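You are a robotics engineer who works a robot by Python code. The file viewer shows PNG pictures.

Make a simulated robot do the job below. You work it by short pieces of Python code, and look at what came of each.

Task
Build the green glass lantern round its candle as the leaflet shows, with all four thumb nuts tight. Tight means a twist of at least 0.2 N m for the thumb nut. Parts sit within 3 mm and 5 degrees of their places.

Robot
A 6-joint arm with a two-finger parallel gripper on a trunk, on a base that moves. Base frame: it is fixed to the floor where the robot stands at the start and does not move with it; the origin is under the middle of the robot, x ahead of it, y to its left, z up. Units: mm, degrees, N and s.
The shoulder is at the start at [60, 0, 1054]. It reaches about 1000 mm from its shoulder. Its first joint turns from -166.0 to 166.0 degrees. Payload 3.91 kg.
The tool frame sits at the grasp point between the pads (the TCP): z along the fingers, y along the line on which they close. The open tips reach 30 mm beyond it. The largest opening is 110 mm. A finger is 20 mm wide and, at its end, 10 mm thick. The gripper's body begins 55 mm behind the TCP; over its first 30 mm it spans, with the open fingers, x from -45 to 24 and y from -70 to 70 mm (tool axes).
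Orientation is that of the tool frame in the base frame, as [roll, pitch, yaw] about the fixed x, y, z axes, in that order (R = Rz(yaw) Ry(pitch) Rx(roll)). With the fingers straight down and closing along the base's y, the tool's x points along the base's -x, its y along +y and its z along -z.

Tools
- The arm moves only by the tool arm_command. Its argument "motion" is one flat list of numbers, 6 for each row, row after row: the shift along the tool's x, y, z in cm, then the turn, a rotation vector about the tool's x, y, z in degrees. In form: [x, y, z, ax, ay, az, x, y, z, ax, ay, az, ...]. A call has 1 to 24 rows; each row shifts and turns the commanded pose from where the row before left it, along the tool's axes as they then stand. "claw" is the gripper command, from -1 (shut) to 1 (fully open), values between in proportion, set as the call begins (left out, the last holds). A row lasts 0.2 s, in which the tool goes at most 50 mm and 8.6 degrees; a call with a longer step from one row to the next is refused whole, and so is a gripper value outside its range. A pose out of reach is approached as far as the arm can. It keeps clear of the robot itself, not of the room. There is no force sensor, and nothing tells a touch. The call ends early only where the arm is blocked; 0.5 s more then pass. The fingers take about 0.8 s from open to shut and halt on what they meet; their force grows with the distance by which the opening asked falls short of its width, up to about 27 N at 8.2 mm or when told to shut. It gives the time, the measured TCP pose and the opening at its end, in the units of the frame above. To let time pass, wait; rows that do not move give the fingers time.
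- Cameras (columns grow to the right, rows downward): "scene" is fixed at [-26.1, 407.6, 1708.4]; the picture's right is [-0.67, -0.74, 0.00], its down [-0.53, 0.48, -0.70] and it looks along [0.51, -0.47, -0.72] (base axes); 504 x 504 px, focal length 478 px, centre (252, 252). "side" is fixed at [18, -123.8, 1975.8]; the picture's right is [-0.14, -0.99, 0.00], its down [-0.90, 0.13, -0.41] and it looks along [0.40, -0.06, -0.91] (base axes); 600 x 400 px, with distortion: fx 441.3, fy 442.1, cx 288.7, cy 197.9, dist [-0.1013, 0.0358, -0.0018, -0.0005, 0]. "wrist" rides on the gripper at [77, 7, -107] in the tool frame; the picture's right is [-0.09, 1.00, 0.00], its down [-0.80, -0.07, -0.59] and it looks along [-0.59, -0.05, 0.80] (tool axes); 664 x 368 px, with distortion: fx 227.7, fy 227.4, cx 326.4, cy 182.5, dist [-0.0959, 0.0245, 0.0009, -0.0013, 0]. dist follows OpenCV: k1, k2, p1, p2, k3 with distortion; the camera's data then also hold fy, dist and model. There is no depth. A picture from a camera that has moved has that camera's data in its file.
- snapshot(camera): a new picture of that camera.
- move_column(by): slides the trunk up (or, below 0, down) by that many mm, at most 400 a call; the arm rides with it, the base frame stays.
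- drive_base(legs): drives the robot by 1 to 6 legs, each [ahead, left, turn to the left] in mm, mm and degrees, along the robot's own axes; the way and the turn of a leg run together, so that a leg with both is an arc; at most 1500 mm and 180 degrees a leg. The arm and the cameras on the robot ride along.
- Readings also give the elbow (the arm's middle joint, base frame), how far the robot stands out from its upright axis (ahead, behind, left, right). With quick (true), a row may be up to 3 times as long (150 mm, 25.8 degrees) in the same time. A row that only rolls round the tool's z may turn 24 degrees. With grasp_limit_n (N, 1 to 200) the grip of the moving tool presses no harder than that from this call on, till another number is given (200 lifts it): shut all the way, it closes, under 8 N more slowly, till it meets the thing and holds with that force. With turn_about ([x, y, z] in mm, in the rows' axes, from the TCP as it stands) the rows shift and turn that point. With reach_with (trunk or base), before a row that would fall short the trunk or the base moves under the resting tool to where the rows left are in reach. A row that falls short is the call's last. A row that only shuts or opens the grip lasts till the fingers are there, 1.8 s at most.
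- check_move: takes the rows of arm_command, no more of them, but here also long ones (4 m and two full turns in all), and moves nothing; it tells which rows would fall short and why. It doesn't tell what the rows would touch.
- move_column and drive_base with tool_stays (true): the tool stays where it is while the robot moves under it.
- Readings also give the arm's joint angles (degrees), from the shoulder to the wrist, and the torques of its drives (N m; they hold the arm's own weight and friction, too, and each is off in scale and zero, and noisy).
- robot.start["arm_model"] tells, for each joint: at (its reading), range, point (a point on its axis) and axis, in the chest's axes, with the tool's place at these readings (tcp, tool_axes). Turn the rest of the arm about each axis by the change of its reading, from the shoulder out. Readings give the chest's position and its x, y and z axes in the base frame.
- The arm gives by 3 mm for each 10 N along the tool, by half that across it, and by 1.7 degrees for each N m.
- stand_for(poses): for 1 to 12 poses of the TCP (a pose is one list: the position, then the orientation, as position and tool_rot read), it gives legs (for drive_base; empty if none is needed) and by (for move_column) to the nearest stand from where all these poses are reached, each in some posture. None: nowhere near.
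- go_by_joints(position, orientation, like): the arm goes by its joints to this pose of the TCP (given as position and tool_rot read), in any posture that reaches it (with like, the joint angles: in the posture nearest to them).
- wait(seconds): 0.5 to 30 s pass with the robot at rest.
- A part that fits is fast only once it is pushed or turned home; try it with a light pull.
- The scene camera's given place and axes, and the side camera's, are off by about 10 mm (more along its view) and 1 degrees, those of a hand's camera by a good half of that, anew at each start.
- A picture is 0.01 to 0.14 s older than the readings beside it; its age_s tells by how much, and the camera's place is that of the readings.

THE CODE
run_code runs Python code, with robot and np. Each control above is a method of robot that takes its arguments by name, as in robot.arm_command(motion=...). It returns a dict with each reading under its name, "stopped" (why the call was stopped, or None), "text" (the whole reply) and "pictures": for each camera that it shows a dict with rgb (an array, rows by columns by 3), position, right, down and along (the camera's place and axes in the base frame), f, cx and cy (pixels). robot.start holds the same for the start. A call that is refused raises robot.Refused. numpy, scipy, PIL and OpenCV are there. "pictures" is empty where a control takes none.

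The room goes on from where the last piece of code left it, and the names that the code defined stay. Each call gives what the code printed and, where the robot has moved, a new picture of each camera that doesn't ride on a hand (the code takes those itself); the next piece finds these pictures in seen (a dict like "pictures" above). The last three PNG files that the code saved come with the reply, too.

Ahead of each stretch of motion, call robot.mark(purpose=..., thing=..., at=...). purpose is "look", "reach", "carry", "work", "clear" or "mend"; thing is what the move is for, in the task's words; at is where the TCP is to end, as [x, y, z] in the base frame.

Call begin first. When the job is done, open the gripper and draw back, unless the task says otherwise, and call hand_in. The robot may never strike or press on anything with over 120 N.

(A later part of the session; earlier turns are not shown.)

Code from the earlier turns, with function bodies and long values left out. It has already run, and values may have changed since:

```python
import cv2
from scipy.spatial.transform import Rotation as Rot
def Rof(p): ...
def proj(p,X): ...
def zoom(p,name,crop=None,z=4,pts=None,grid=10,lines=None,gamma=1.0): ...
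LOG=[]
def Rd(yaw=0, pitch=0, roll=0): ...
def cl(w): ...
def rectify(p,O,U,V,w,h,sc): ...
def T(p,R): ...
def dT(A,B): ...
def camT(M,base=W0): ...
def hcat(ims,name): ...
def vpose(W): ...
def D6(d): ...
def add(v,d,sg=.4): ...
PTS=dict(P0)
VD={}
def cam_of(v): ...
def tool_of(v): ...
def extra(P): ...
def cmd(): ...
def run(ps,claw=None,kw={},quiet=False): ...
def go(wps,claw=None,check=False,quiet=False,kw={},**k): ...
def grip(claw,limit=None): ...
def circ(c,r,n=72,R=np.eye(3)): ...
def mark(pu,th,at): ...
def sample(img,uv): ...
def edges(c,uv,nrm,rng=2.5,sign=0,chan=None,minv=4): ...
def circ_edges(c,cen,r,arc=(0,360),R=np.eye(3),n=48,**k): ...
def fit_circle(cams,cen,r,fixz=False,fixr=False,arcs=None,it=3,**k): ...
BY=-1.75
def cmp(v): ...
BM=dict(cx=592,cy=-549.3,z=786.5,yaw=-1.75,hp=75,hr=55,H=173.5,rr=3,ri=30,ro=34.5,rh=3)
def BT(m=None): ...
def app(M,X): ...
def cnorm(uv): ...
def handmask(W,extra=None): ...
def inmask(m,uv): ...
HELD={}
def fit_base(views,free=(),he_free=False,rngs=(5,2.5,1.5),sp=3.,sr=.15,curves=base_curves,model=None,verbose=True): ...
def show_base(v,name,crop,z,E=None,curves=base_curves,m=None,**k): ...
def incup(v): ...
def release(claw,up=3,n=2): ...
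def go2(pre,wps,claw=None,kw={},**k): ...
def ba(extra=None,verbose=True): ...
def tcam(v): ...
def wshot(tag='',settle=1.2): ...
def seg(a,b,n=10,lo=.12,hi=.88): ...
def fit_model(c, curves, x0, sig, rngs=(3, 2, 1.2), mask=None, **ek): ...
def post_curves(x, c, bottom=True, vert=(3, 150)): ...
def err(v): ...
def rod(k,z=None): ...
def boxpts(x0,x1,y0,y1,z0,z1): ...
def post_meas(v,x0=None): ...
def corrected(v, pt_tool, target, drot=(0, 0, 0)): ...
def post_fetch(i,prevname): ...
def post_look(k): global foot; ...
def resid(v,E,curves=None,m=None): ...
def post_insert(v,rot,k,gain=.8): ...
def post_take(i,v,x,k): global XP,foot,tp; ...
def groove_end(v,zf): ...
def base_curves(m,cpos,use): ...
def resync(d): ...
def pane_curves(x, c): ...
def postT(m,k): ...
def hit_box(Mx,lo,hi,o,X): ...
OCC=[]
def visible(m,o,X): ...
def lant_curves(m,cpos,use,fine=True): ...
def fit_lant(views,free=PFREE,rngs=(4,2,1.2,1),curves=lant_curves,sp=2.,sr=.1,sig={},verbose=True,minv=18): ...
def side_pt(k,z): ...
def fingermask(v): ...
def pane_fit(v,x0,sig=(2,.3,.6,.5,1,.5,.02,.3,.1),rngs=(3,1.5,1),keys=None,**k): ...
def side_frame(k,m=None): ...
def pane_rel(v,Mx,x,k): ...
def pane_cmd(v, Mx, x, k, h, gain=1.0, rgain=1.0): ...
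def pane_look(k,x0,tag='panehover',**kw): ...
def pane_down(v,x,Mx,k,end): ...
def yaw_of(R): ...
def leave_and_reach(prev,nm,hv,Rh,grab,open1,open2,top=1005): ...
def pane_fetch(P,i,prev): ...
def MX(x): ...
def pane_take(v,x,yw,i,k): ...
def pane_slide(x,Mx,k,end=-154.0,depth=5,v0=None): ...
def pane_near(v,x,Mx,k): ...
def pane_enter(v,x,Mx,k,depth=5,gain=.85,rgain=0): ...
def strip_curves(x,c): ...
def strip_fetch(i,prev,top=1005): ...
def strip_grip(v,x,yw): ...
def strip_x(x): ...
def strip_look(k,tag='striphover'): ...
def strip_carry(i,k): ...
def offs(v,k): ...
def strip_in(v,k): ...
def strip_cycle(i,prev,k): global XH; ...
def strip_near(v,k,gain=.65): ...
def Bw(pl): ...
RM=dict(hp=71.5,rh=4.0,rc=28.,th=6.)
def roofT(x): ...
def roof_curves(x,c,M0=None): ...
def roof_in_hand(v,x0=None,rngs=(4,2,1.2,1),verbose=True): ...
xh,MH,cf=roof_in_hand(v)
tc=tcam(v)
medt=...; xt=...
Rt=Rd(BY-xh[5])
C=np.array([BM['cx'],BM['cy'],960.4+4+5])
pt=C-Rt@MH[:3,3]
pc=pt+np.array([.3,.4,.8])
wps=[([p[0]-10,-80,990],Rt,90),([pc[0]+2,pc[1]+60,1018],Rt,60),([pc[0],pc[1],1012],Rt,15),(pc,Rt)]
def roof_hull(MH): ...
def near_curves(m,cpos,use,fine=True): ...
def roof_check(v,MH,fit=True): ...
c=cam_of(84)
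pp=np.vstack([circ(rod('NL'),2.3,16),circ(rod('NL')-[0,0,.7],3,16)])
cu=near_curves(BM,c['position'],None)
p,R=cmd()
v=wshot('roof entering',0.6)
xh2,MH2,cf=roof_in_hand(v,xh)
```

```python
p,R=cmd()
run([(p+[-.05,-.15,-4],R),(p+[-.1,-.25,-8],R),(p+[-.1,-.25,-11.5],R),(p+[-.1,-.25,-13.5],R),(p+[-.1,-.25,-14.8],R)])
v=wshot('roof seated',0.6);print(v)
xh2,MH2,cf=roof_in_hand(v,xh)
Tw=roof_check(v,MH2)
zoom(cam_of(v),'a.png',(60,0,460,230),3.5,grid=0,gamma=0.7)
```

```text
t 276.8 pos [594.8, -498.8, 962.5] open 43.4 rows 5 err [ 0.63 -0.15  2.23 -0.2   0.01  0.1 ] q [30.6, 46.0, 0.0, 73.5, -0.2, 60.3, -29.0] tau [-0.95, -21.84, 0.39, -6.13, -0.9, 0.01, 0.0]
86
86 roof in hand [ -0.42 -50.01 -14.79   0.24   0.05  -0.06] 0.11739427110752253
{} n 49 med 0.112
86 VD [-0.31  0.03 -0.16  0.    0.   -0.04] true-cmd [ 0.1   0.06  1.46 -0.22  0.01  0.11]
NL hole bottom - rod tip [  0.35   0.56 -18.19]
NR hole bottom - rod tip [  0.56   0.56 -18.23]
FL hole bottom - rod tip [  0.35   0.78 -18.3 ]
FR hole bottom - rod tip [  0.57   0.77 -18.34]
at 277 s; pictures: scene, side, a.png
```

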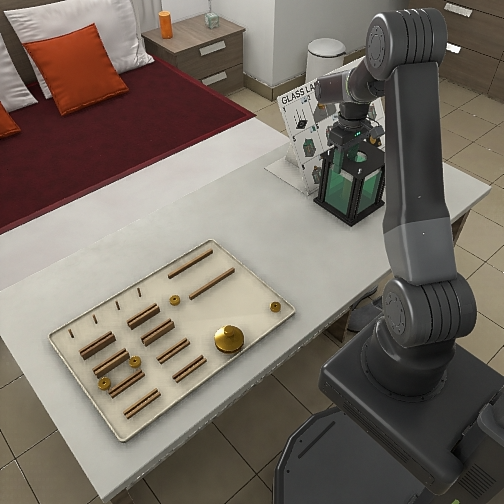

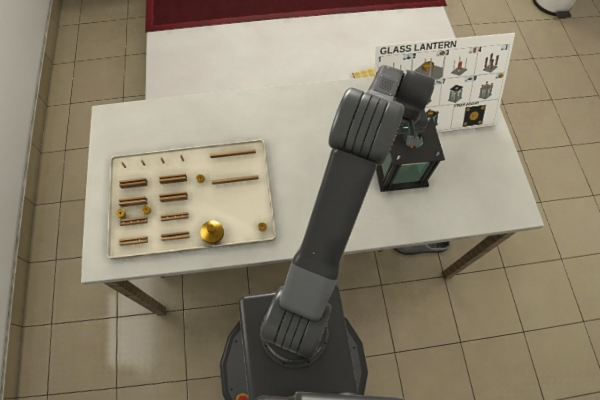

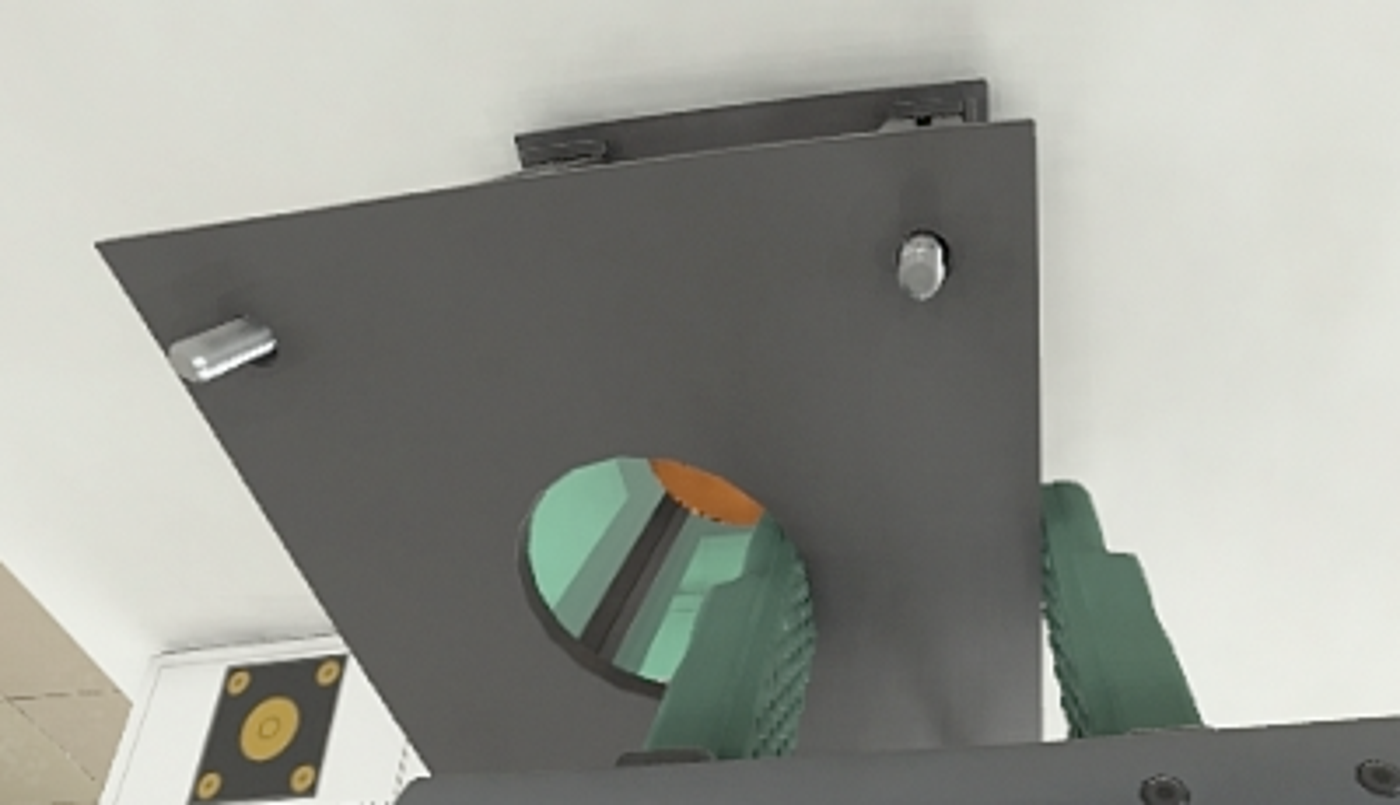

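```python
am=robot.start['arm_model']
print(am if not isinstance(am,dict) else {k:(v if k!='joints' else v[-3:]) for k,v in am.items()})
NM=dict(r=13.,h=16.,ch=.7,rh=3.)
def nut_curves(x,c,M0=None,bottom=True):
    # x: cx,cy,ztop,rx,ry,yaw(normal of a flat),[apothem,h]
    ap=x[6] if len(x)>6 else NM['ap'];h=x[7] if len(x)>7 else NM['h']
    M=roofT(x) if M0 is None else M0@roofT(x)
    cl_=app(np.linalg.inv(M),c['position'])[0];o={};t=ap*np.tan(np.radians(15))
    for q in range(12):
        Rq=D6([0,0,0,0,0,30*q]);cq=app(Rq.T,cl_)[0]
        if cq[0]<ap-1: o[f't{q}']=app(M@Rq,seg([ap,-t,-.5],[ap,t,-.5],5,.18,.82))
        elif cq[0]>ap+3:
            if bottom:o[f'b{q}']=app(M@Rq,seg([ap,-t,-h+.5],[ap,t,-h+.5],5,.18,.82))
    o['h']=app(M,circ(np.array([0,0,-.6]),NM['rh'],24))
    return o
cs=[cam_of(v) for v in (81,82,83)]
best=None
for v in (81,82,83):
  c=cam_of(v);best=None
  for y0 in (0,10,20):
    x,med,pts=fit_model(c,nut_curves,[632.4,56.1,797.4,0,0,y0,12.5,16],[2,2,.3,.01,.01,10,1,4],rngs=(2.5,1.5,1.2),chan=[.5,.5,-1])
    if best is None or med<best[1]:best=(x,med)
  print(v,best)
  if v==82: xn=best[0]
c=cam_of(82)
zoom(c,'a.png',(378,76,440,138),15,grid=0,gamma=0.9,pts=proj(c,np.vstack(list(nut_curves(xn,c).values()))))
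```

```text
{'at': [75.77, 25.61, 0.0, 90.3, -0.02, 64.08, -75.76], 'range': [[-164.0, 164.0], [-84.0, 118.0], [0.0, 0.0], [2.0, 152.0], [-164.0, 164.0], [-115.0, 115.0], [-172.0, 172.0]], 'point': [[60.2, 1.2, -179.9], [60.3, 1.5, 0.1], [74.0, -52.4, 116.5], [95.0, -134.4, 409.6], [115.0, -213.8, 314.4], [106.0, -443.4, 207.8], [106.0, -443.6, 137.8]], 'axis': [[-0.0002, -0.0014, -1.0], [0.9693, 0.2458, -0.0006], [0.0, 0.0, 0.0], [0.9693, 0.2458, -0.0006], [0.221, -0.8725, -0.4358], [0.9693, 0.2459, -0.0008], [-0.0005, -0.0017, -1.0]], 'slides': [False, False, False, False, False, False, False], 'tcp': [105.9, -443.8, 2.8], 'tool_axes': [[-1.0, 0.0001, 0.0005], [0.0001, 1.0, -0.0017], [-0.0005, -0.0017, -1.0]]}
81 (array([632.69,  56.42, 797.42,   0.  ,  -0.  ,   3.54,  12.56,   9.86]), np.float64(0.11697283016945066))
82 (array([632.33,  56.71, 797.45,  -0.  ,   0.  ,   6.05,  12.6 ,  10.04]), np.float64(0.10904178132894644))
Traceback (most recent call last):
  File "code98", line 21, in <module>
    x,med,pts=fit_model(c,nut_curves,[632.4,56.1,797.4,0,0,y0,12.5,16],[2,2,.3,.01,.01,10,1,4],rngs=(2.5,1.5,1.2),chan=[.5,.5,-1])
              ~~~~~~~~~^^^^^^^^^^^^^^^^^^^^^^^^^^^^^^^^^^^^^^^^^^^^^^^^^^^^^^^^^^^^^^^^^^^^^^^^^^^^^^^^^^^^^^^^^^^^^^^^^^^^^^^^^^^
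  File "code33", line 24, in fit_model
    r=least_squares(f,x);x=r.x
  File "code33", line 22, in f
    cu=curves(y,cc);o+=[((proj(cc,cu[k])-e)*n).sum(1)[ok]/.4 for k,(e,n,ok) in Ei.items()]
                                  ~~^^^
KeyError: 't10'
at 277 s; pictures: none, as the robot has not moved
```

```python
cand=[]
for nm in ['nutA','nutB','nutC','nutD']:
    P=PTS[nm]
    for v in range(len(LOG)):
        c=cam_of(v);d=P-c['position'];dist=np.linalg.norm(d)
        if np.dot(d,c['along'])<0.5*dist: continue
        uv=proj(c,P[None])[0]
        if inmask(handmask(LOG[v]),uv[None])[0]:
            el=np.degrees(np.arcsin(-d[2]/dist))
            cand.append((nm,v,round(dist),round(el),uv.round()))
cand=[k for k in cand if k[3]<58 and k[2]<330]
cand.sort(key=lambda k:k[2]/np.cos(np.radians(k[3])))
for k in cand[:14]:print(k)
from PIL import Image
ims=[]
for k in cand[:12]:
    u,w=k[4].astype(int);im=LOG[k[1]]['rgb']
    im=np.pad(im,((40,40),(40,40),(0,0)))[w+10:w+70,u+10:u+70]
    ims.append(cv2.resize(im,None,fx=6,fy=6,interpolation=cv2.INTER_CUBIC)[::-1,::-1])
Image.fromarray(np.vstack([np.hstack(ims[i:i+4]) for i in range(0,12,4)])).save('a.png')
```

```text
('nutD', 76, 205, 43, array([219., 196.]))
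('nutB', 60, 187, 50, array([117.,  38.]))
('nutB', 66, 231, 38, array([13., 51.]))
('nutC', 76, 177, 53, array([174., 107.]))
('nutB', 65, 255, 46, array([85., 50.]))
('nutD', 75, 233, 51, array([240., 171.]))
('nutC', 11, 316, 36, array([578., 130.]))
('nutB', 59, 218, 57, array([160.,  40.]))
('nutC', 37, 280, 50, array([408., 175.]))
('nutD', 48, 257, 56, array([415., 141.]))
('nutB', 3, 277, 53, array([282., 180.]))
('nutB', 28, 301, 53, array([142.,  51.]))
('nutC', 36, 325, 57, array([397., 151.]))
at 277 s; pictures: a.png
```

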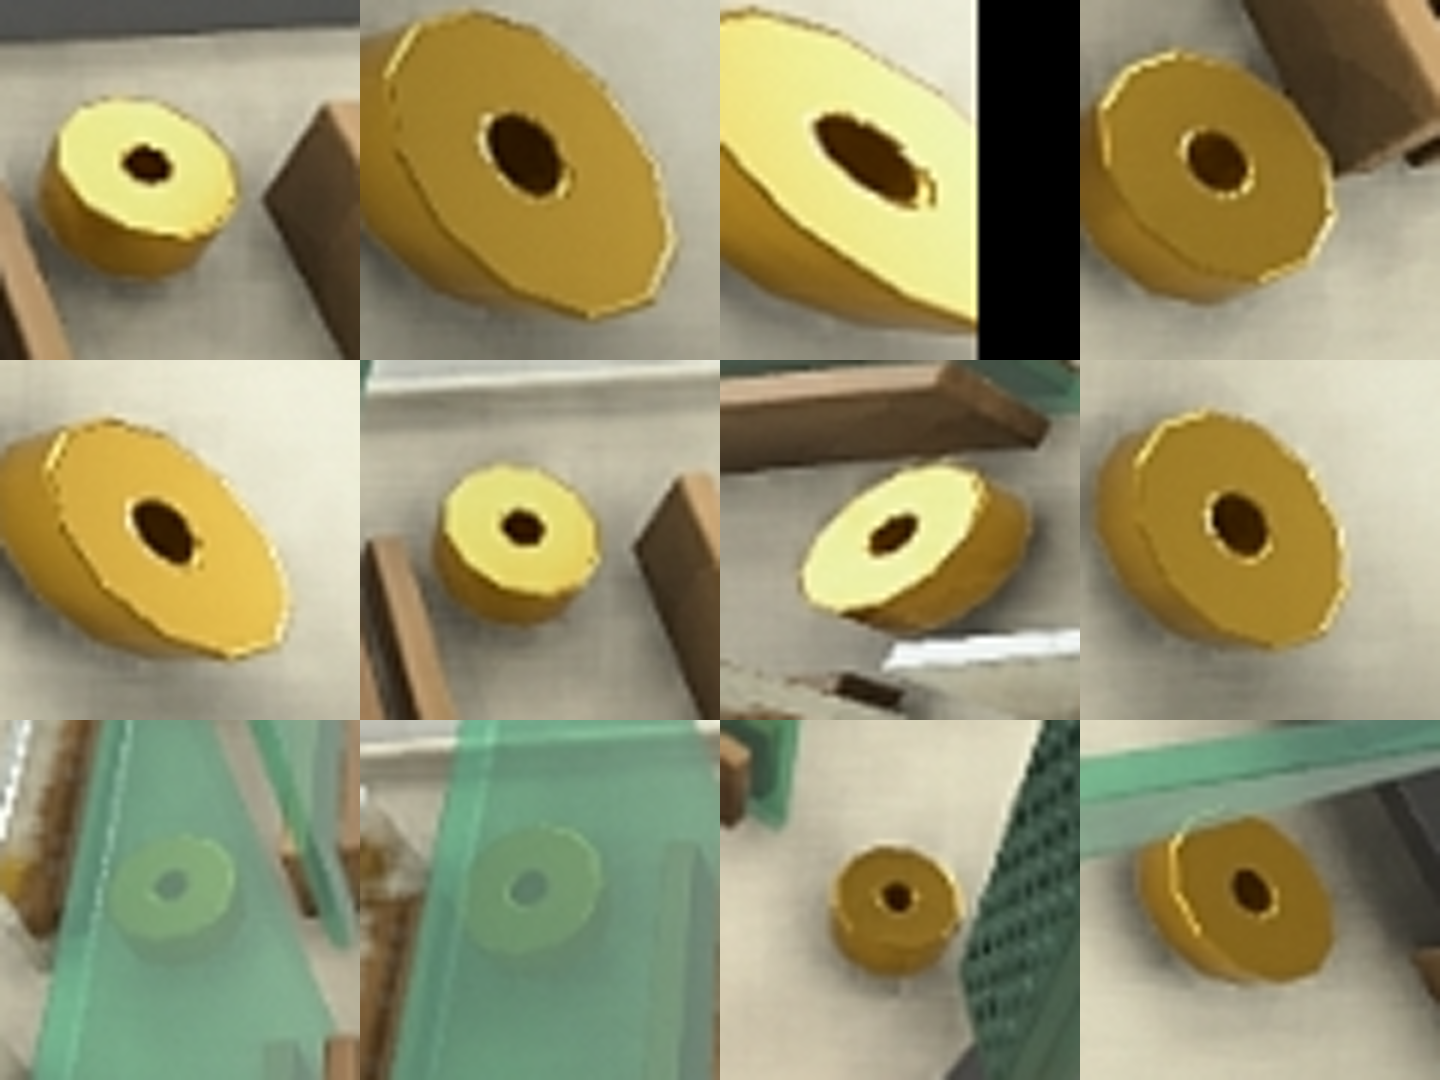

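```python
p,R=cmd()
mark('clear','roof',[p[0],p[1],1020])
go2([(p+[0,0,1.2],R)]*3,[([p[0],p[1],1020],None)],claw=cl(56))
v=wshot('roof placed',0.8);print(v)
zoom(cam_of(v),'a.png',(100,0,460,230),4,grid=0,gamma=0.7)
```

```text
t 278.6 pos [593.3, -497.1, 1019.8] open 55.6 rows 7 err [-0.87  1.55 -0.2  -0.2   0.01  0.1 ] q [30.5, 41.8, 0.0, 70.4, -0.2, 67.7, -29.0] tau [-0.95, -21.49, 0.48, -6.97, -0.85, -0.01, -0.05]
87
at 279 s; pictures: scene, side, a.png
```

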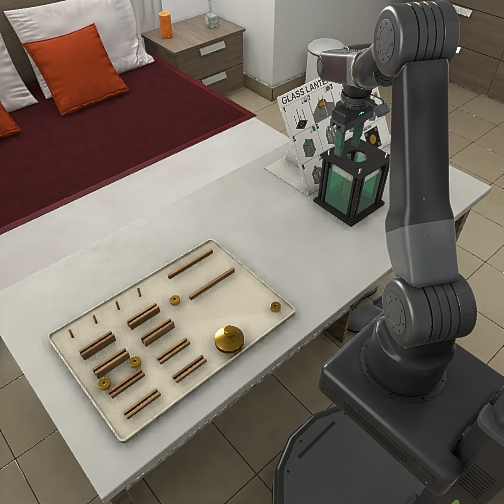

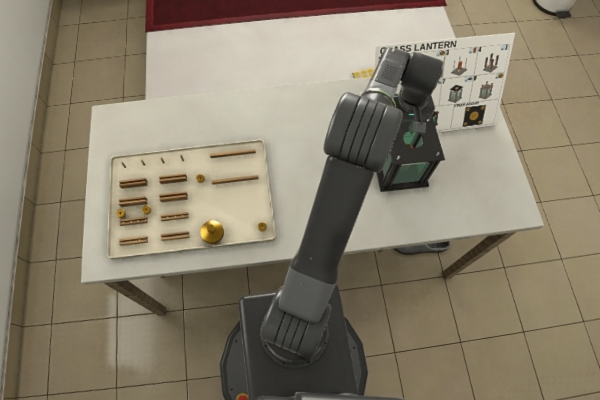

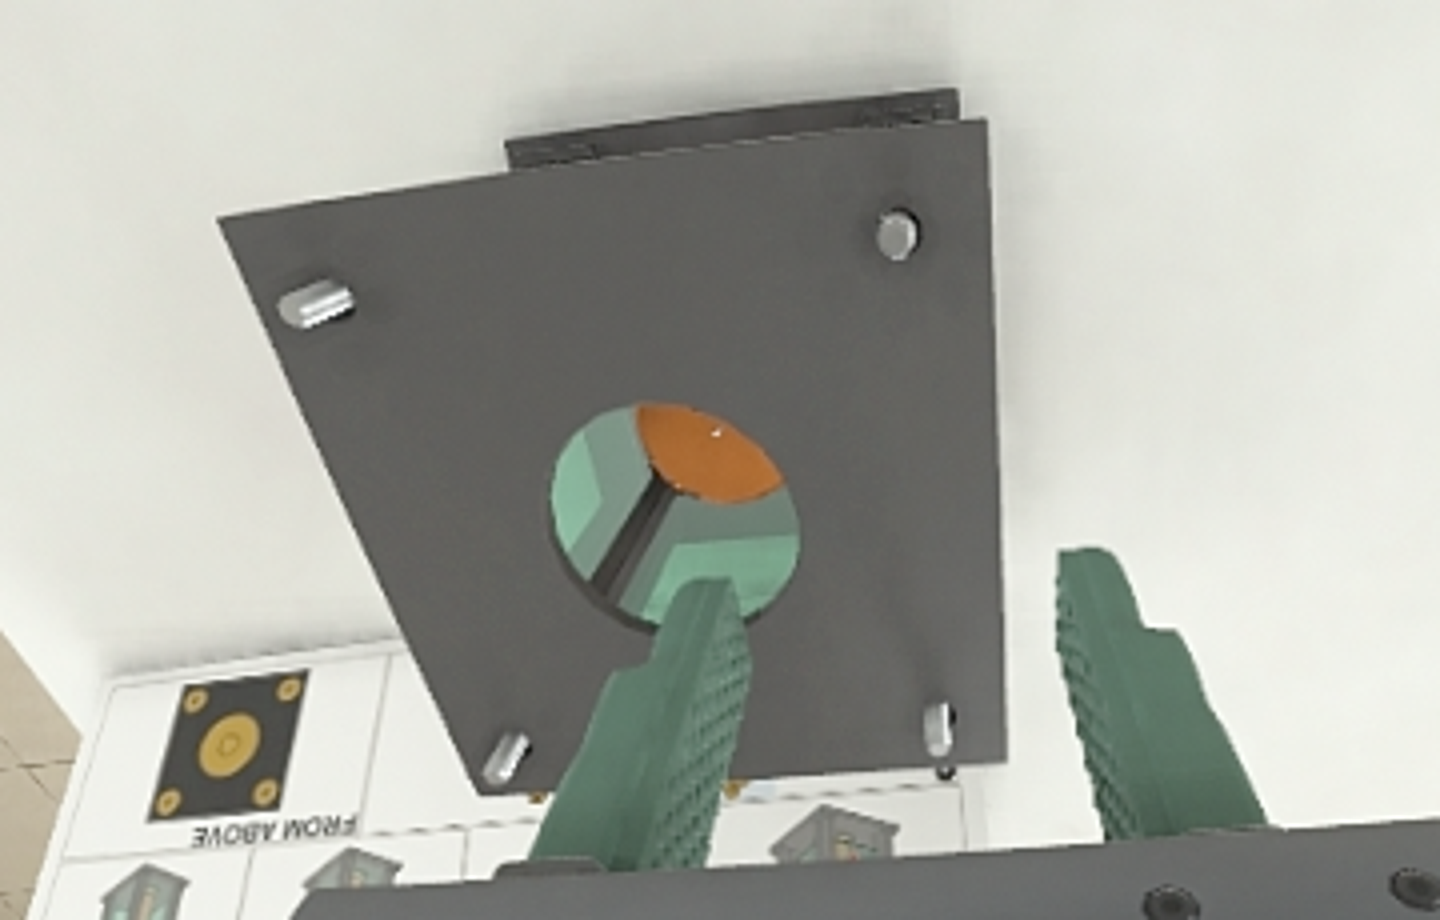

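```python
HELD[87]=[app(np.linalg.inv(tool_of(87))@BT(),np.array([[a*73,b*73,z] for a in(1,-1) for b in (1,-1) for z in (154,159)]))]
m,E=fit_lant([87],free=[],curves=near_curves)
c=cam_of(87)
def roof_only(x,c,M0=None):
    o=roof_curves(x,c,M0); return {k:v for k,v in o.items() if k[0]!='h'}
x0=[BM['cx']+.4,BM['cy']+.6,946.8,0,0,BY]
x,med,pts=fit_model(c,roof_only,x0,[2,2,1,.15,.15,1],rngs=(3,2,1.2),mask=handmask(LOG[87]));print(x,med)
XROOF=x.copy()
ims=[]
for k in ['NL','NR','FL','FR']:
    r_=rod(k);uv=proj(c,(r_-[0,0,6])[None])[0].astype(int)
    pp=np.vstack([circ(r_,2.3,12),circ(r_-[0,0,.7],3,12),circ(np.r_[r_[:2],x[2]],3,12)])
    zoom(c,f'z{k}.png',(uv[0]-16,uv[1]-16,uv[0]+16,uv[1]+16),20,grid=0,gamma=0.7,pts=proj(c,pp))
    ims.append(np.array(Image.open(f'z{k}.png').convert('RGB')))
Image.fromarray(np.vstack([np.hstack(ims[:2]),np.hstack(ims[2:])])).save('a.png')
# leaflet rectification from stored views
TL,TR,BL,BR=[PTS[k] for k in ('leafTL','leafTR','leafBL','leafBR')]
def leaf(v,u0,u1,w0,w1,n=900):
    c=cam_of(v);uu,ww=np.meshgrid(np.linspace(u0,u1,n),np.linspace(w0,w1,int(n*(w1-w0)*303/((u1-u0)*422))))
    X=TL+(TR-TL)*uu[...,None]+(BL-TL)*ww[...,None]
    uv=proj(c,X.reshape(-1,3)).reshape(uu.shape+(2,)).astype(np.float32)
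    return cv2.remap(c['rgb'],uv[...,0],uv[...,1],cv2.INTER_CUBIC)
P8=TL+(TR-TL)*.87+(BL-TL)*.55;cand=[]
for v in range(len(LOG)):
    c=cam_of(v);d=P8-c['position']
    if np.dot(d,c['along'])>.4*np.linalg.norm(d):
        uv=proj(c,P8[None])
        if inmask(handmask(LOG[v]),uv)[0]:
            J=proj(c,np.array([P8+(TR-TL)*.01,P8+(BL-TL)*.01]))-uv;cand.append((abs(np.linalg.det(J)),v))
cand.sort(reverse=True);print(cand[:8])
Image.fromarray(np.hstack([leaf(v,.72,1,.38,.72,500) for _,v in cand[:3]])).save('b.png')
```

```text
{} n 43 med 0.097
87 VD [-0.85 -0.96  0.1   0.01 -0.01 -0.03] true-cmd [ 0.2  -0.05 -0.27 -0.23  0.    0.12]
[ 592.49 -548.87  946.91   -0.02   -0.04   -1.62] 0.11857759194790973
[(np.float64(8.14976021578264), 15), (np.float64(8.118556261379085), 16), (np.float64(7.648609304603214), 0), (np.float64(7.285080023649874), 26), (np.float64(6.998769399822765), 41), (np.float64(6.913680200984089), 14), (np.float64(6.909647773525351), 13), (np.float64(5.066420491526005), 79)]
at 279 s; pictures: zFR.png, a.png, b.png
```

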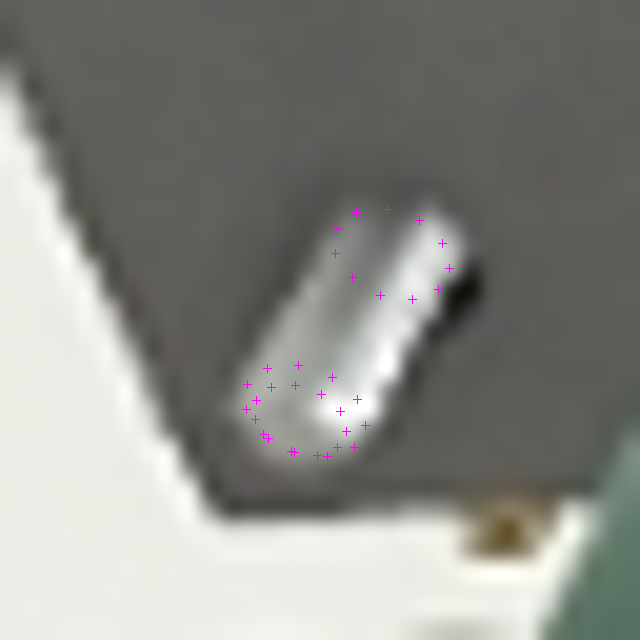

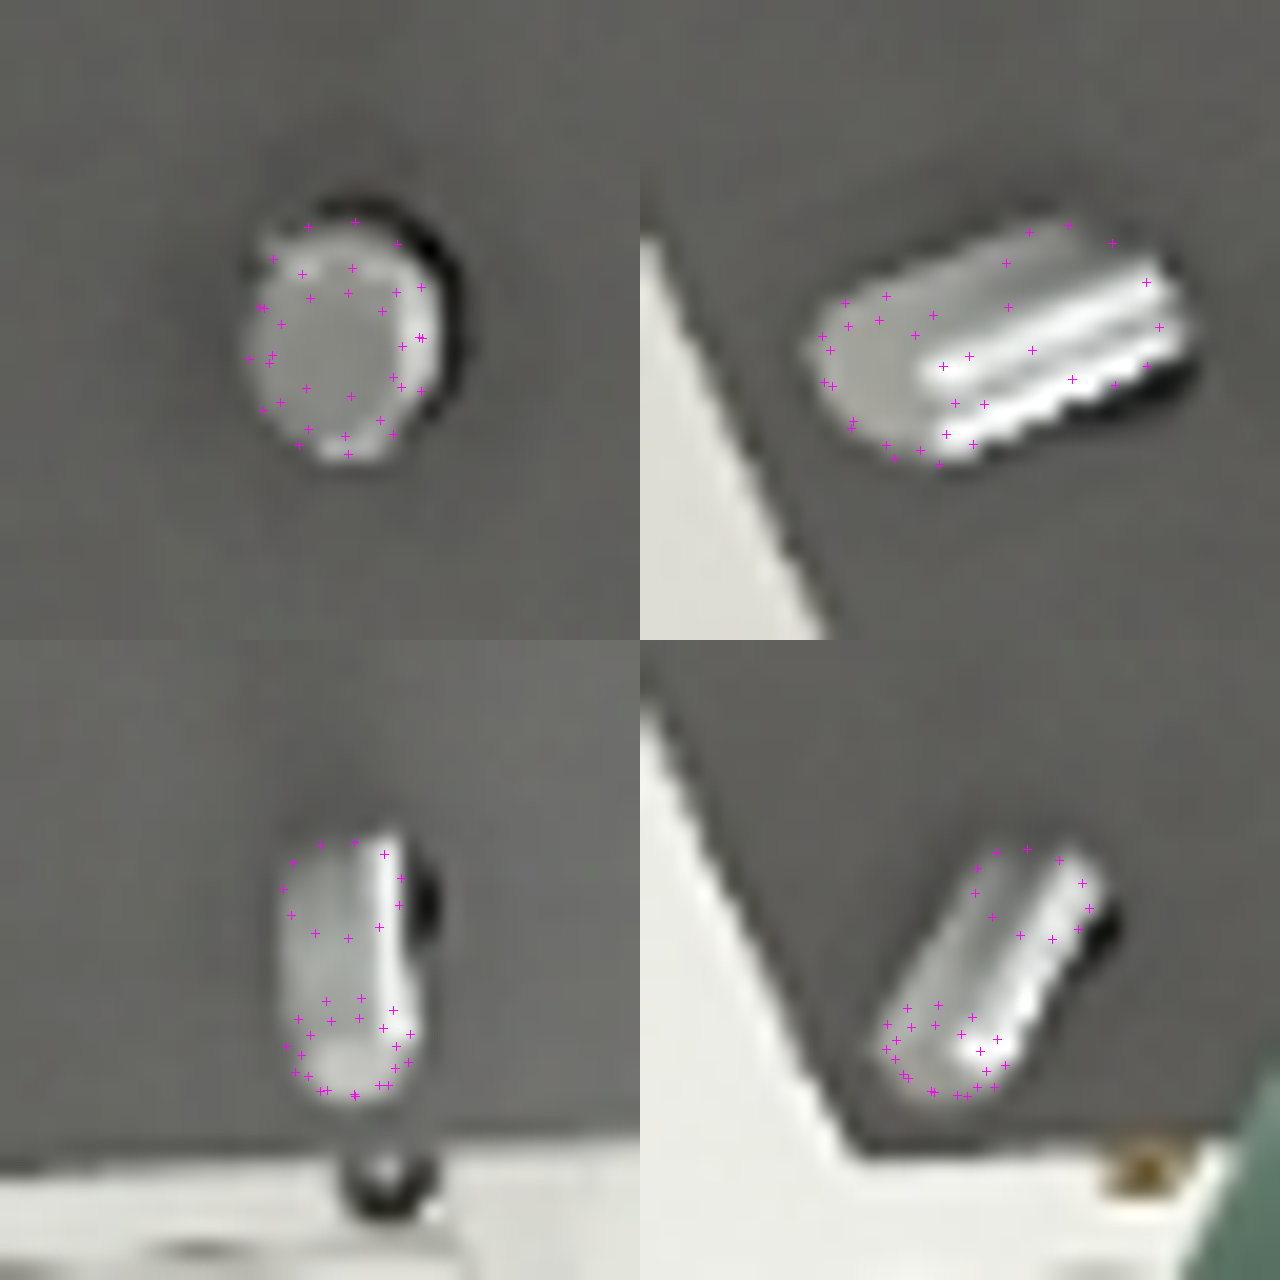

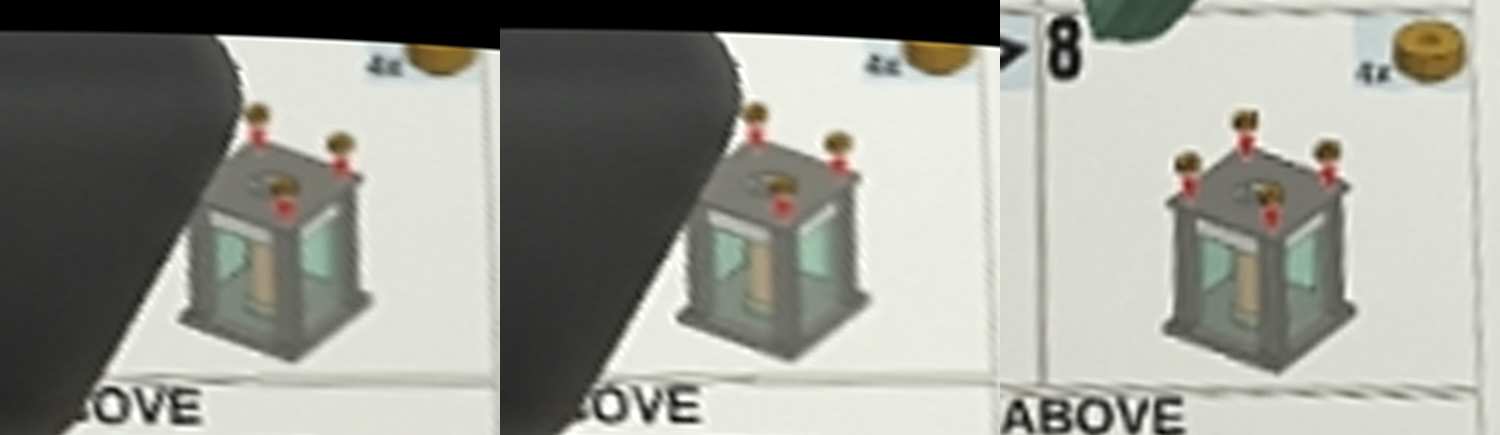

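```python
OCC[:]=[([-72,-72,154],[72,72,159])]
p,R=cmd()
tgt=np.array([632.5,56.5,836.])
mark('reach','first thumb nut',[632.5,56.5,815.5])
go([([p[0]+12,-330,1020],Rd(15),80),([tgt[0],tgt[1]-10,930],Rd(62),70),(tgt,Rd(65))],claw=cl(42),vend=(10,12))
v=wshot('nut B pre',0.8);print(v)
NM.update(ap=12.55,h=10.)
def nut_fit(c,x0,sig,M0=None,mask=None,rngs=(3,2,1.2),bottom=True,hole=True,fk=None):
    def mk(xr):
        M=roofT(xr) if M0 is None else M0@roofT(xr)
        cl_=app(np.linalg.inv(M),c['position'])[0];ks=[]
        for q in range(12):
            cq=app(D6([0,0,0,0,0,-30*q]),cl_)[0]
            if cq[0]<NM['ap']-3:ks.append(('t',q))
            elif cq[0]>NM['ap']+6:
                if bottom:ks.append(('b',q))
                ks.append(('T',q))
        return ks
    def cf(x,c_,ks):
        ap=NM['ap'];M=roofT(x) if M0 is None else M0@roofT(x);t=ap*np.tan(np.radians(15));o={}
        for kind,q in ks:
            z={'t':-.5,'b':-NM['h']+.5,'T':-.25}[kind];a=ap-(.25 if kind=='T' else 0)
            o[f'{kind}{q}']=app(M@D6([0,0,0,0,0,30*q]),seg([a,-t,z],[a,t,z],5,.18,.82))
        if hole:o['h']=app(M,circ(np.array([0,0,-.6]),NM['rh'],24))
        return o
    ks=[k for k in mk(x0) if k[0]!='T' or fk]
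    x,med,pts=fit_model(c,lambda x,c_:cf(x,c_,ks),x0,sig,rngs=rngs,mask=mask,chan=[.5,.5,-1])
    return x,med,np.vstack(list(cf(x,c,ks).values()))
def nut_world(v,P,name='a.png',yaws=(0,10,20),sz=.3):
    c=cam_of(v);mk=handmask(LOG[v]);best=None
    x,_,_=nut_fit(c,[*P,0,0,yaws[0]],[4,4,.1,.01,.01,.1],mask=mk,rngs=(7,4,3))
    for y0 in yaws:
        r=nut_fit(c,[x[0],x[1],P[2],0,0,y0],[2,2,sz,.01,.01,10],mask=mk,rngs=(2.5,1.5,1.2))
        if best is None or r[1]<best[1]:best=r
    x,med,X=best;uv=proj(c,x[None,:3])[0].astype(int)
    if name:zoom(c,name,(uv[0]-45,uv[1]-45,uv[0]+45,uv[1]+45),9,grid=0,gamma=.9,pts=proj(c,X))
    print(v,'nut',x,round(med,3),'in tool',app(np.linalg.inv(tool_of(v)),x[:3])[0],'true-cmd',err(v))
    return x
xn=nut_world(v,[632.5,56.5,797.4])
zoom(cam_of(v),'b.png',(100,0,560,230),3,grid=0,gamma=0.9)
```

```text
t 283.4 pos [632.9, 57.6, 835.6] open 41.8 rows 18 err [ 0.4   1.1  -0.4  -0.27 -0.1  -0.1 ] q [-30.3, 55.1, 0.0, 82.7, -0.2, 42.2, -34.6] tau [-0.42, -23.67, 0.74, -4.11, -0.56, -0.15, -0.09]
88
88 nut [632.29  58.11 797.46   0.     0.     4.11] 0.116 in tool [-0.35  0.95 38.03] true-cmd [ 0.46  1.07 -0.51 -0.27 -0.08 -0.09]
at 283 s; pictures: scene, side, a.png, b.png
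```

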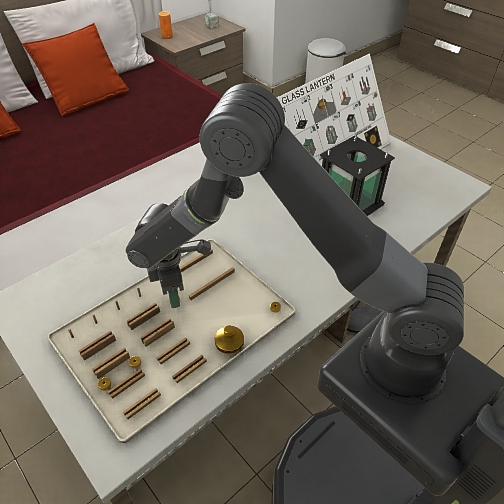

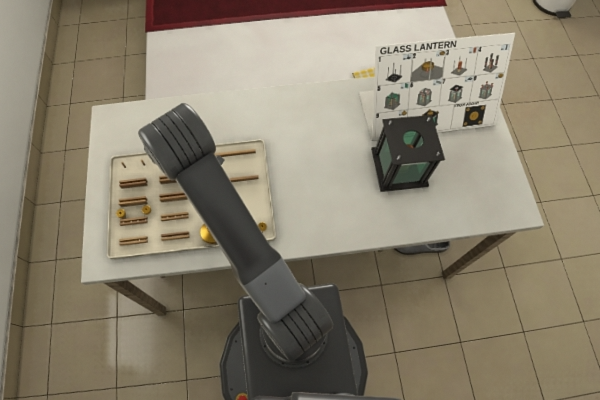

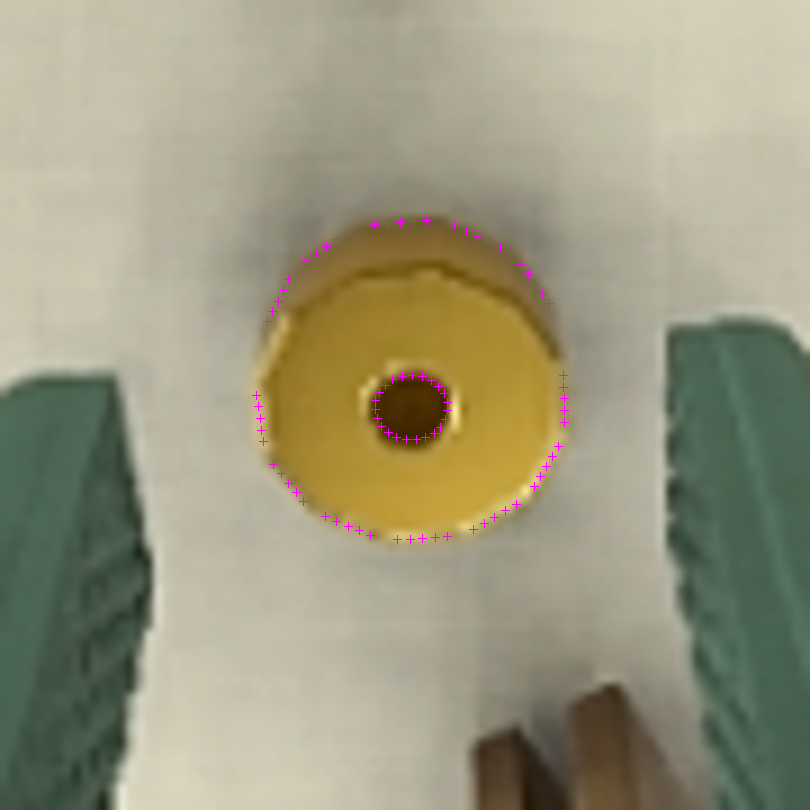

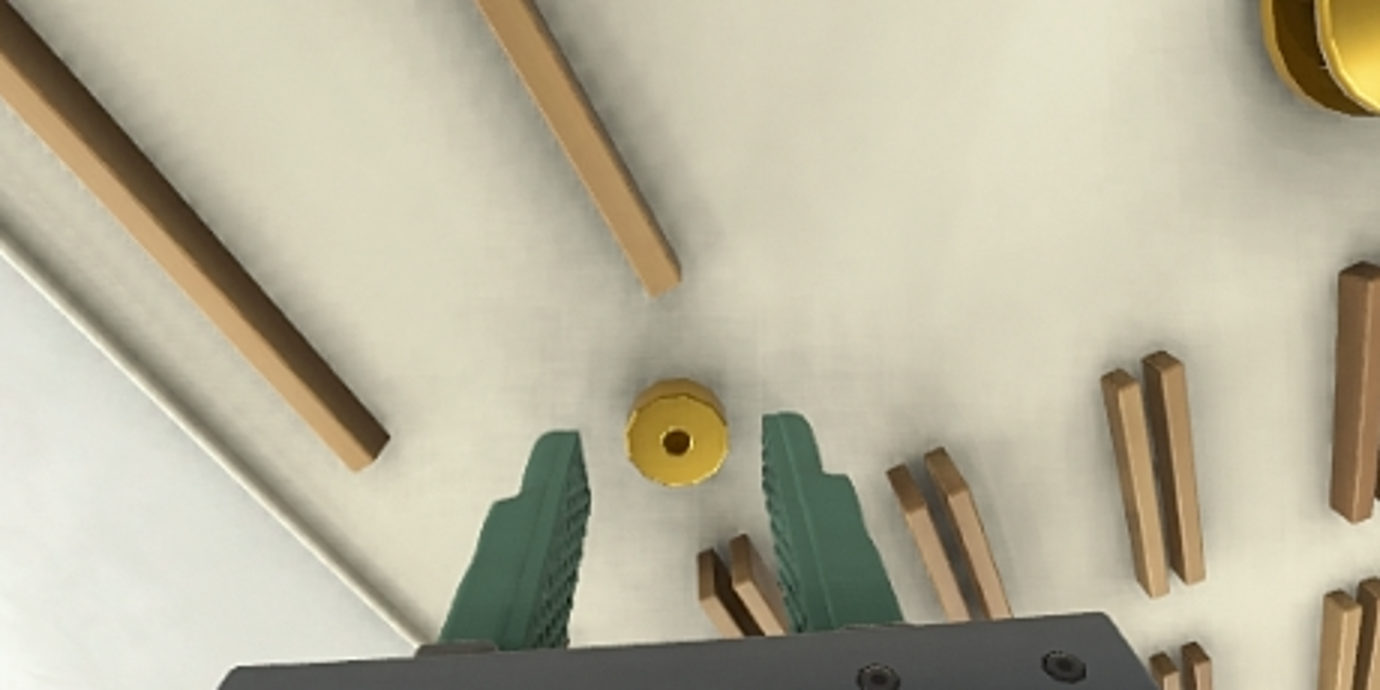

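```python
AX=np.array([-1.3,-0.2])
def yaw_of(R): return np.degrees(np.arctan2(-R[1,0],-R[0,0]))
def dyaw(v,xn): return (xn[5]-yaw_of(tool_of(v))+15)%30-15
p1,R1=corrected(88,[AX[0],AX[1],18.3],xn[:3],(0,0,dyaw(88,xn)));print(p1,dyaw(88,xn))
go([(p1,R1)],v=8)
v=wshot('nut B at grasp',0.6)
xn=nut_world(v,xn[:3],yaws=(xn[5],))
```

```text
[631.06  56.04 816.27] -0.804313544114649
t 284.2 pos [630.6, 56.9, 815.8] open 41.8 rows 3 err [-0.46  0.86 -0.47 -0.27  0.13  0.3 ] q [-30.3, 57.2, 0.0, 82.8, -0.3, 40.1, -34.0] tau [-0.31, -23.37, 0.37, -3.35, -0.46, -0.03, -0.12]
89 nut [631.65  57.98 797.32  -0.     0.     4.73] 0.105 in tool [-1.45 -0.34 18.33] true-cmd [-0.33  0.86 -0.62 -0.26  0.05  0.29]
at 284 s; pictures: scene, side, a.png
```

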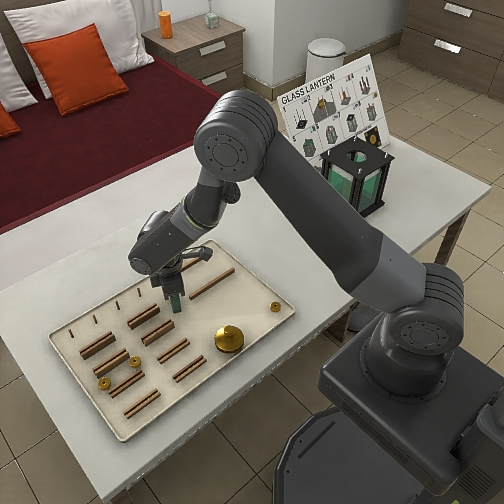

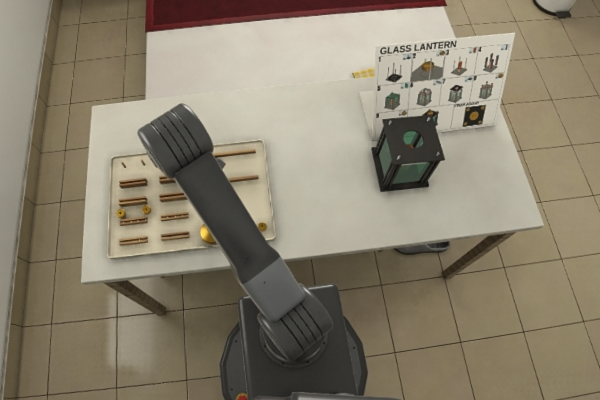

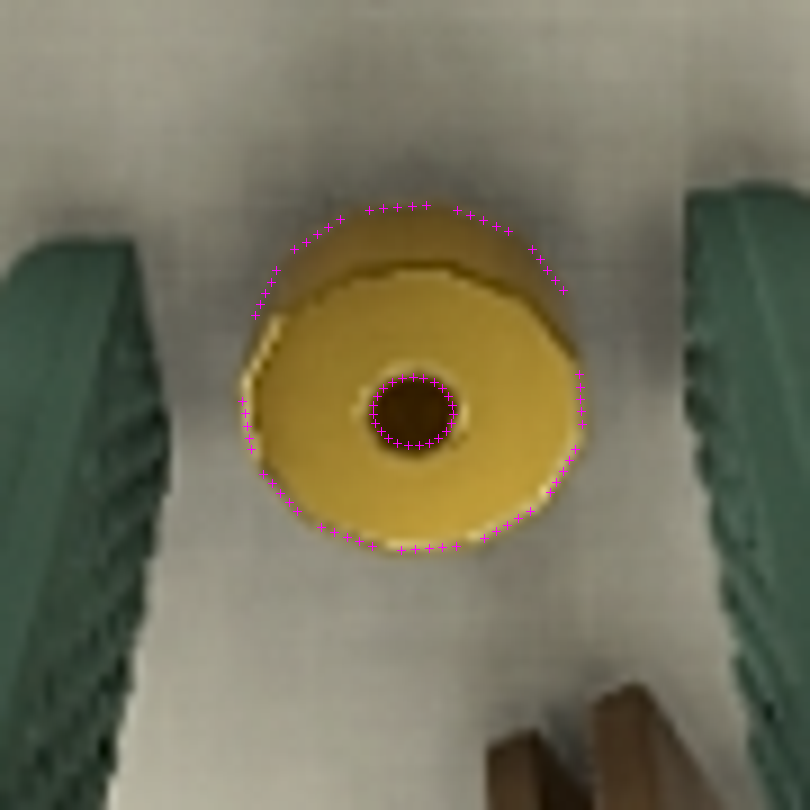

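```python
grip(-1,14)
p,R=cmd()
r_=rod('NL')
Rt=Rd(134)
pt=np.array([r_[0],r_[1],r_[2]+5+34.7])+np.array([.2,-.2,.3])
mark('carry','first thumb nut',[round(r_[0],1),round(r_[1],1),995])
wps=[(p+[0,0,60],R,30),([p[0]-25,p[1]-130,985],Rd(88),90),([pt[0]+3,pt[1]+60,1035],Rd(131),60),([pt[0],pt[1],1025],Rt,15),(pt,Rt)]
ps=go(wps,check=True,vend=(8,10))
go(wps,vend=(8,10))
v=wshot('nut1 hover',0.8);print(v)
zoom(cam_of(v),'a.png',(60,0,600,260),2.8,grid=0,gamma=0.8)
```

```text
t 285.4 pos [630.8, 56.8, 815.8] open 24.6 rows 1 err [-0.26  0.76 -0.47  0.04  0.09 -0.2 ] q [-30.3, 57.1, 0.0, 82.8, 0.0, 40.0, -33.8] tau [-2.21, -21.84, 0.3, -3.42, -0.18, 0.1, -0.05]
19 rows: every row is in reach
t 290.4 pos [539.0, -493.2, 998.8] open 24.2 rows 19 err [ 0.09 -0.35 -1.61 -0.08 -0.35 -0.3 ] q [33.3, 38.2, 0.0, 80.6, 0.0, 60.9, -167.2] tau [-1.09, -20.82, 0.25, -6.14, -0.8, -0.18, -0.06]
90
at 290 s; pictures: scene, side, a.png
```

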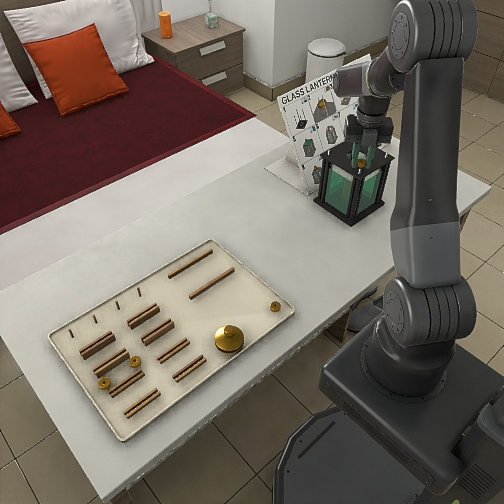

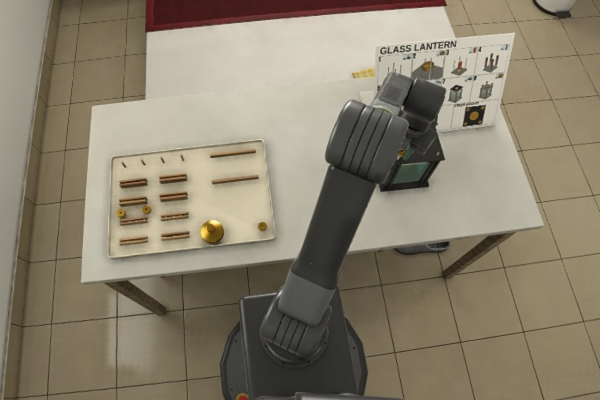

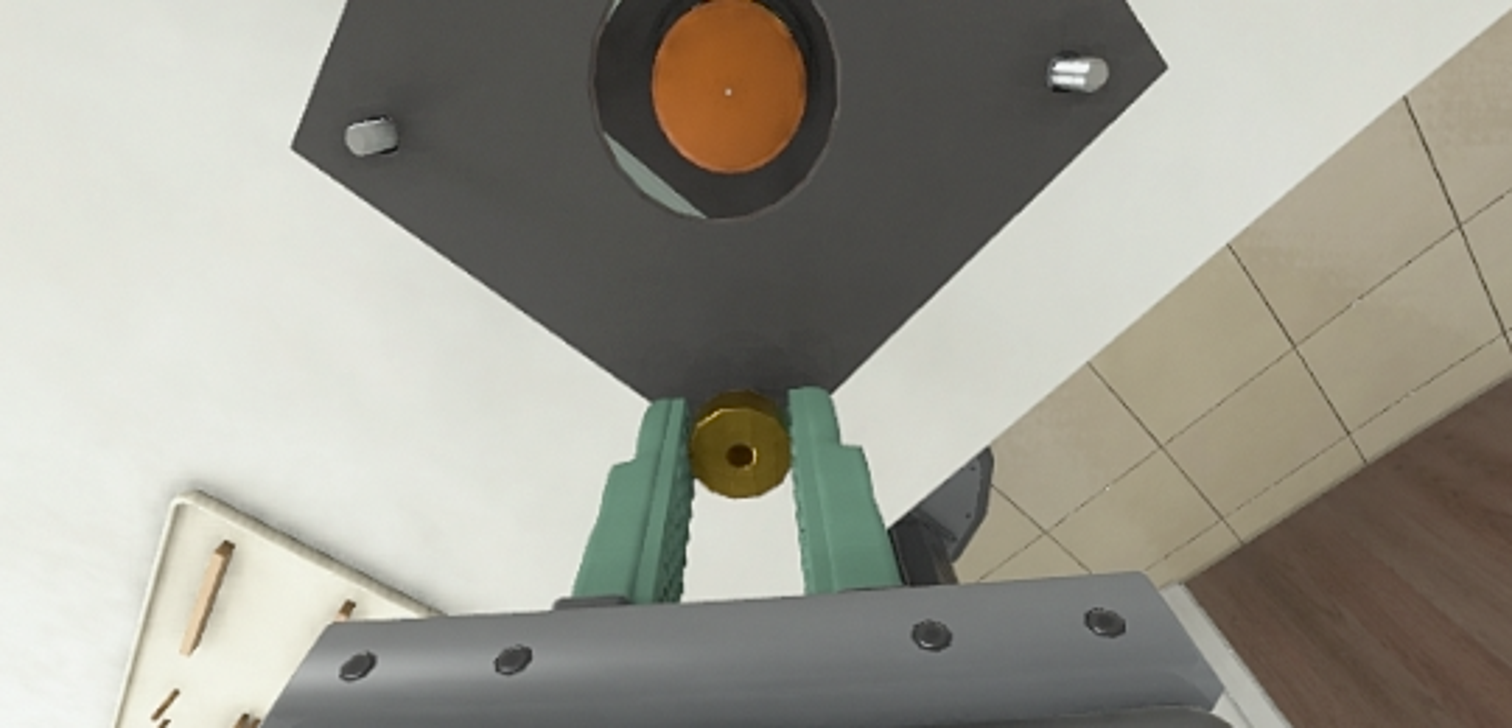

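```python
SG=dict(NL=(-1,1),NR=(-1,-1),FL=(1,1),FR=(1,-1))
TOP0=T(np.array([BM['cx'],BM['cy'],946.9]),Rot.from_euler('z',BY,degrees=True).as_matrix())   # rods' frame at the roof's top
TOP=dict(M=TOP0.copy(),sh=np.r_[app(np.linalg.inv(TOP0),XROOF[:3])[0][:2],XROOF[5]-BY],tip=13.5)
NUTS={}   # rod -> height of the nut's top above the roof
FL_=D6([0,0,0,0,180,0])
def top_curves(x,c,free):
    M=roofT(x);Mr=M@D6([x[6],x[7],0,0,0,x[8]]);cl_=app(np.linalg.inv(M),c['position'])[0];o={};hp=RM['hp']
    for q in range(4):
        Rq=D6([0,0,0,0,0,90*q]);z=0 if free['side'][q] else -5
        o[f'e{q}']=app(Mr@Rq,seg([hp,-hp,z],[hp,hp,z],50,.02,.98))
    for k in free['rods']:
        P=np.array(SG[k],float)*55;d=cl_[:2]-P;L=np.linalg.norm(d);d/=L;n=np.array([-d[1],d[0]])
        if L>35:
            for s in (1,-1):o[f'r{k}{s}']=app(M,seg([*(P+s*n*3),2],[*(P+s*n*3),12],6,0,1))
        a=np.radians(np.linspace(-50,50,6));Q=P-2.6*(np.outer(np.cos(a),d)+np.outer(np.sin(a),n))
        o[f't{k}']=app(M,np.c_[Q,np.full(6,TOP['tip']-.2)])
    return o
def cylhull(P,r,z0,z1): return np.vstack([circ(np.array([P[0],P[1],z]),r,16) for z in (z0,z1)])
def top_fit(v,held=None,name=None,ssh=.15,rngs=(5,3,2,1.2),verbose=True,extra=[],upd_sh=False):
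    VD[v]=np.zeros(6);c=cam_of(v);M0=TOP['M'];Ti=np.linalg.inv(tool_of(v))
    ex=[app(Ti@M0,cylhull(np.array(SG[k])*55.,16.5,0,h+1)) for k,h in NUTS.items()]+[app(Ti@M0,e) for e in extra]
    if held is not None: ex.append(cylhull([-1,0],14.5,held-1,held+17))
    ex=[e for e in ex if (((e-tcam(v)['position'])@tcam(v)['along'])>25).all()]
    mk=handmask(LOG[v],ex)
    cl_=app(np.linalg.inv(M0),c['position'])[0]
    free=dict(side=[app(D6([0,0,0,0,0,-90*q]),cl_)[0][0]<72 for q in range(4)],rods=[k for k in SG if k not in NUTS])
    x0=np.r_[M0[:3,3],Rot.from_matrix(M0[:3,:3]).as_euler('xyz',degrees=True),TOP['sh']]
    def cf(x,c_):
        o=top_curves(x,c_,free)
        return {k:X[keep[k]] for k,X in o.items() if keep[k].sum()>2}
    keep={}
    for k,X in top_curves(x0,c,free).items():
        Xc=(X-c['position'])@Rof(c);keep[k]=(Xc[:,2]>20)&(np.linalg.norm(Xc[:,:2],axis=1)<1.8*Xc[:,2])
    x,med,pts=fit_model(c,cf,x0,[3,3,1,.15,.15,1,ssh,ssh,ssh],rngs=rngs,mask=mk,minv=15)
    if upd_sh:TOP['sh']=x[6:9].copy()
    M=roofT(x);LOG[v]['top']=M
    if verbose:print(v,'top',dT(M,TOP0),'shift',x[6:],'n',len(pts),'med',round(med,3))
    if name: zoom(c,name,(60,0,600,260),2.8,grid=0,gamma=0.8,pts=pts)
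    return M
def rodw(v,k,h=None): return app(LOG[v]['top'],[SG[k][0]*55,SG[k][1]*55,TOP['tip'] if h is None else h])[0]
def nut_hand(v,x0=None,name=None,sig=(1.5,1.5,1.5,1,1,4),rngs=(3,2,1.2),verbose=True):
    tc=tcam(v)
    if x0 is None:x0=[1.4,-.2,-18.3,0,0,0]
    mk=np.ones((368,664),np.uint8);w=LOG[v]['open']/2
    for sg in (1,-1):
        X=[[x,sg*y,z] for x in (-11,11) for (y,z) in ((w-.5,31),(w+12,31),(w+20,10),(w+24,-40),(w-.5,-40))]
        cv2.fillConvexPoly(mk,cv2.convexHull(proj(tc,X).astype(np.int32)),0)
    x,med,X=nut_fit(tc,x0,sig,M0=FL_,mask=mk,rngs=rngs)
    P=app(FL_,x[:3])[0]
    if verbose:print(v,'nut in tool',P,'tilt/yaw',x[3:],'med',round(med,3))
    if name:
        uv=proj(tc,P[None])[0].astype(int);zoom(tc,name,(uv[0]-40,uv[1]-45,uv[0]+40,uv[1]+35),10,grid=0,gamma=.6,pts=proj(tc,X))
    LOG[v]['nut']=x
    return P,x
M=top_fit(90,held=18.3,name='a.png',ssh=.3)
P,xnh=nut_hand(90,name='b.png')
nb=app(tool_of(90),P+[0,0,16.4])[0]
print('nut bottom - rod tip',nb-rodw(90,'NL'),'true-cmd',err(90))
```

```text
90 top [-3.36  2.01 -0.23 -0.06 -0.03 -0.16] shift [0.59 0.63 0.19] n 117 med 0.096
90 nut in tool [-1.02 -0.04 17.75] tilt/yaw [-0.23  0.98  0.66] med 0.104
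nut bottom - rod tip [ 3.75 -2.26  5.34] true-cmd [ 0.84 -0.61 -0.84 -0.06 -0.3  -0.32]
at 290 s; pictures: a.png, b.png
```

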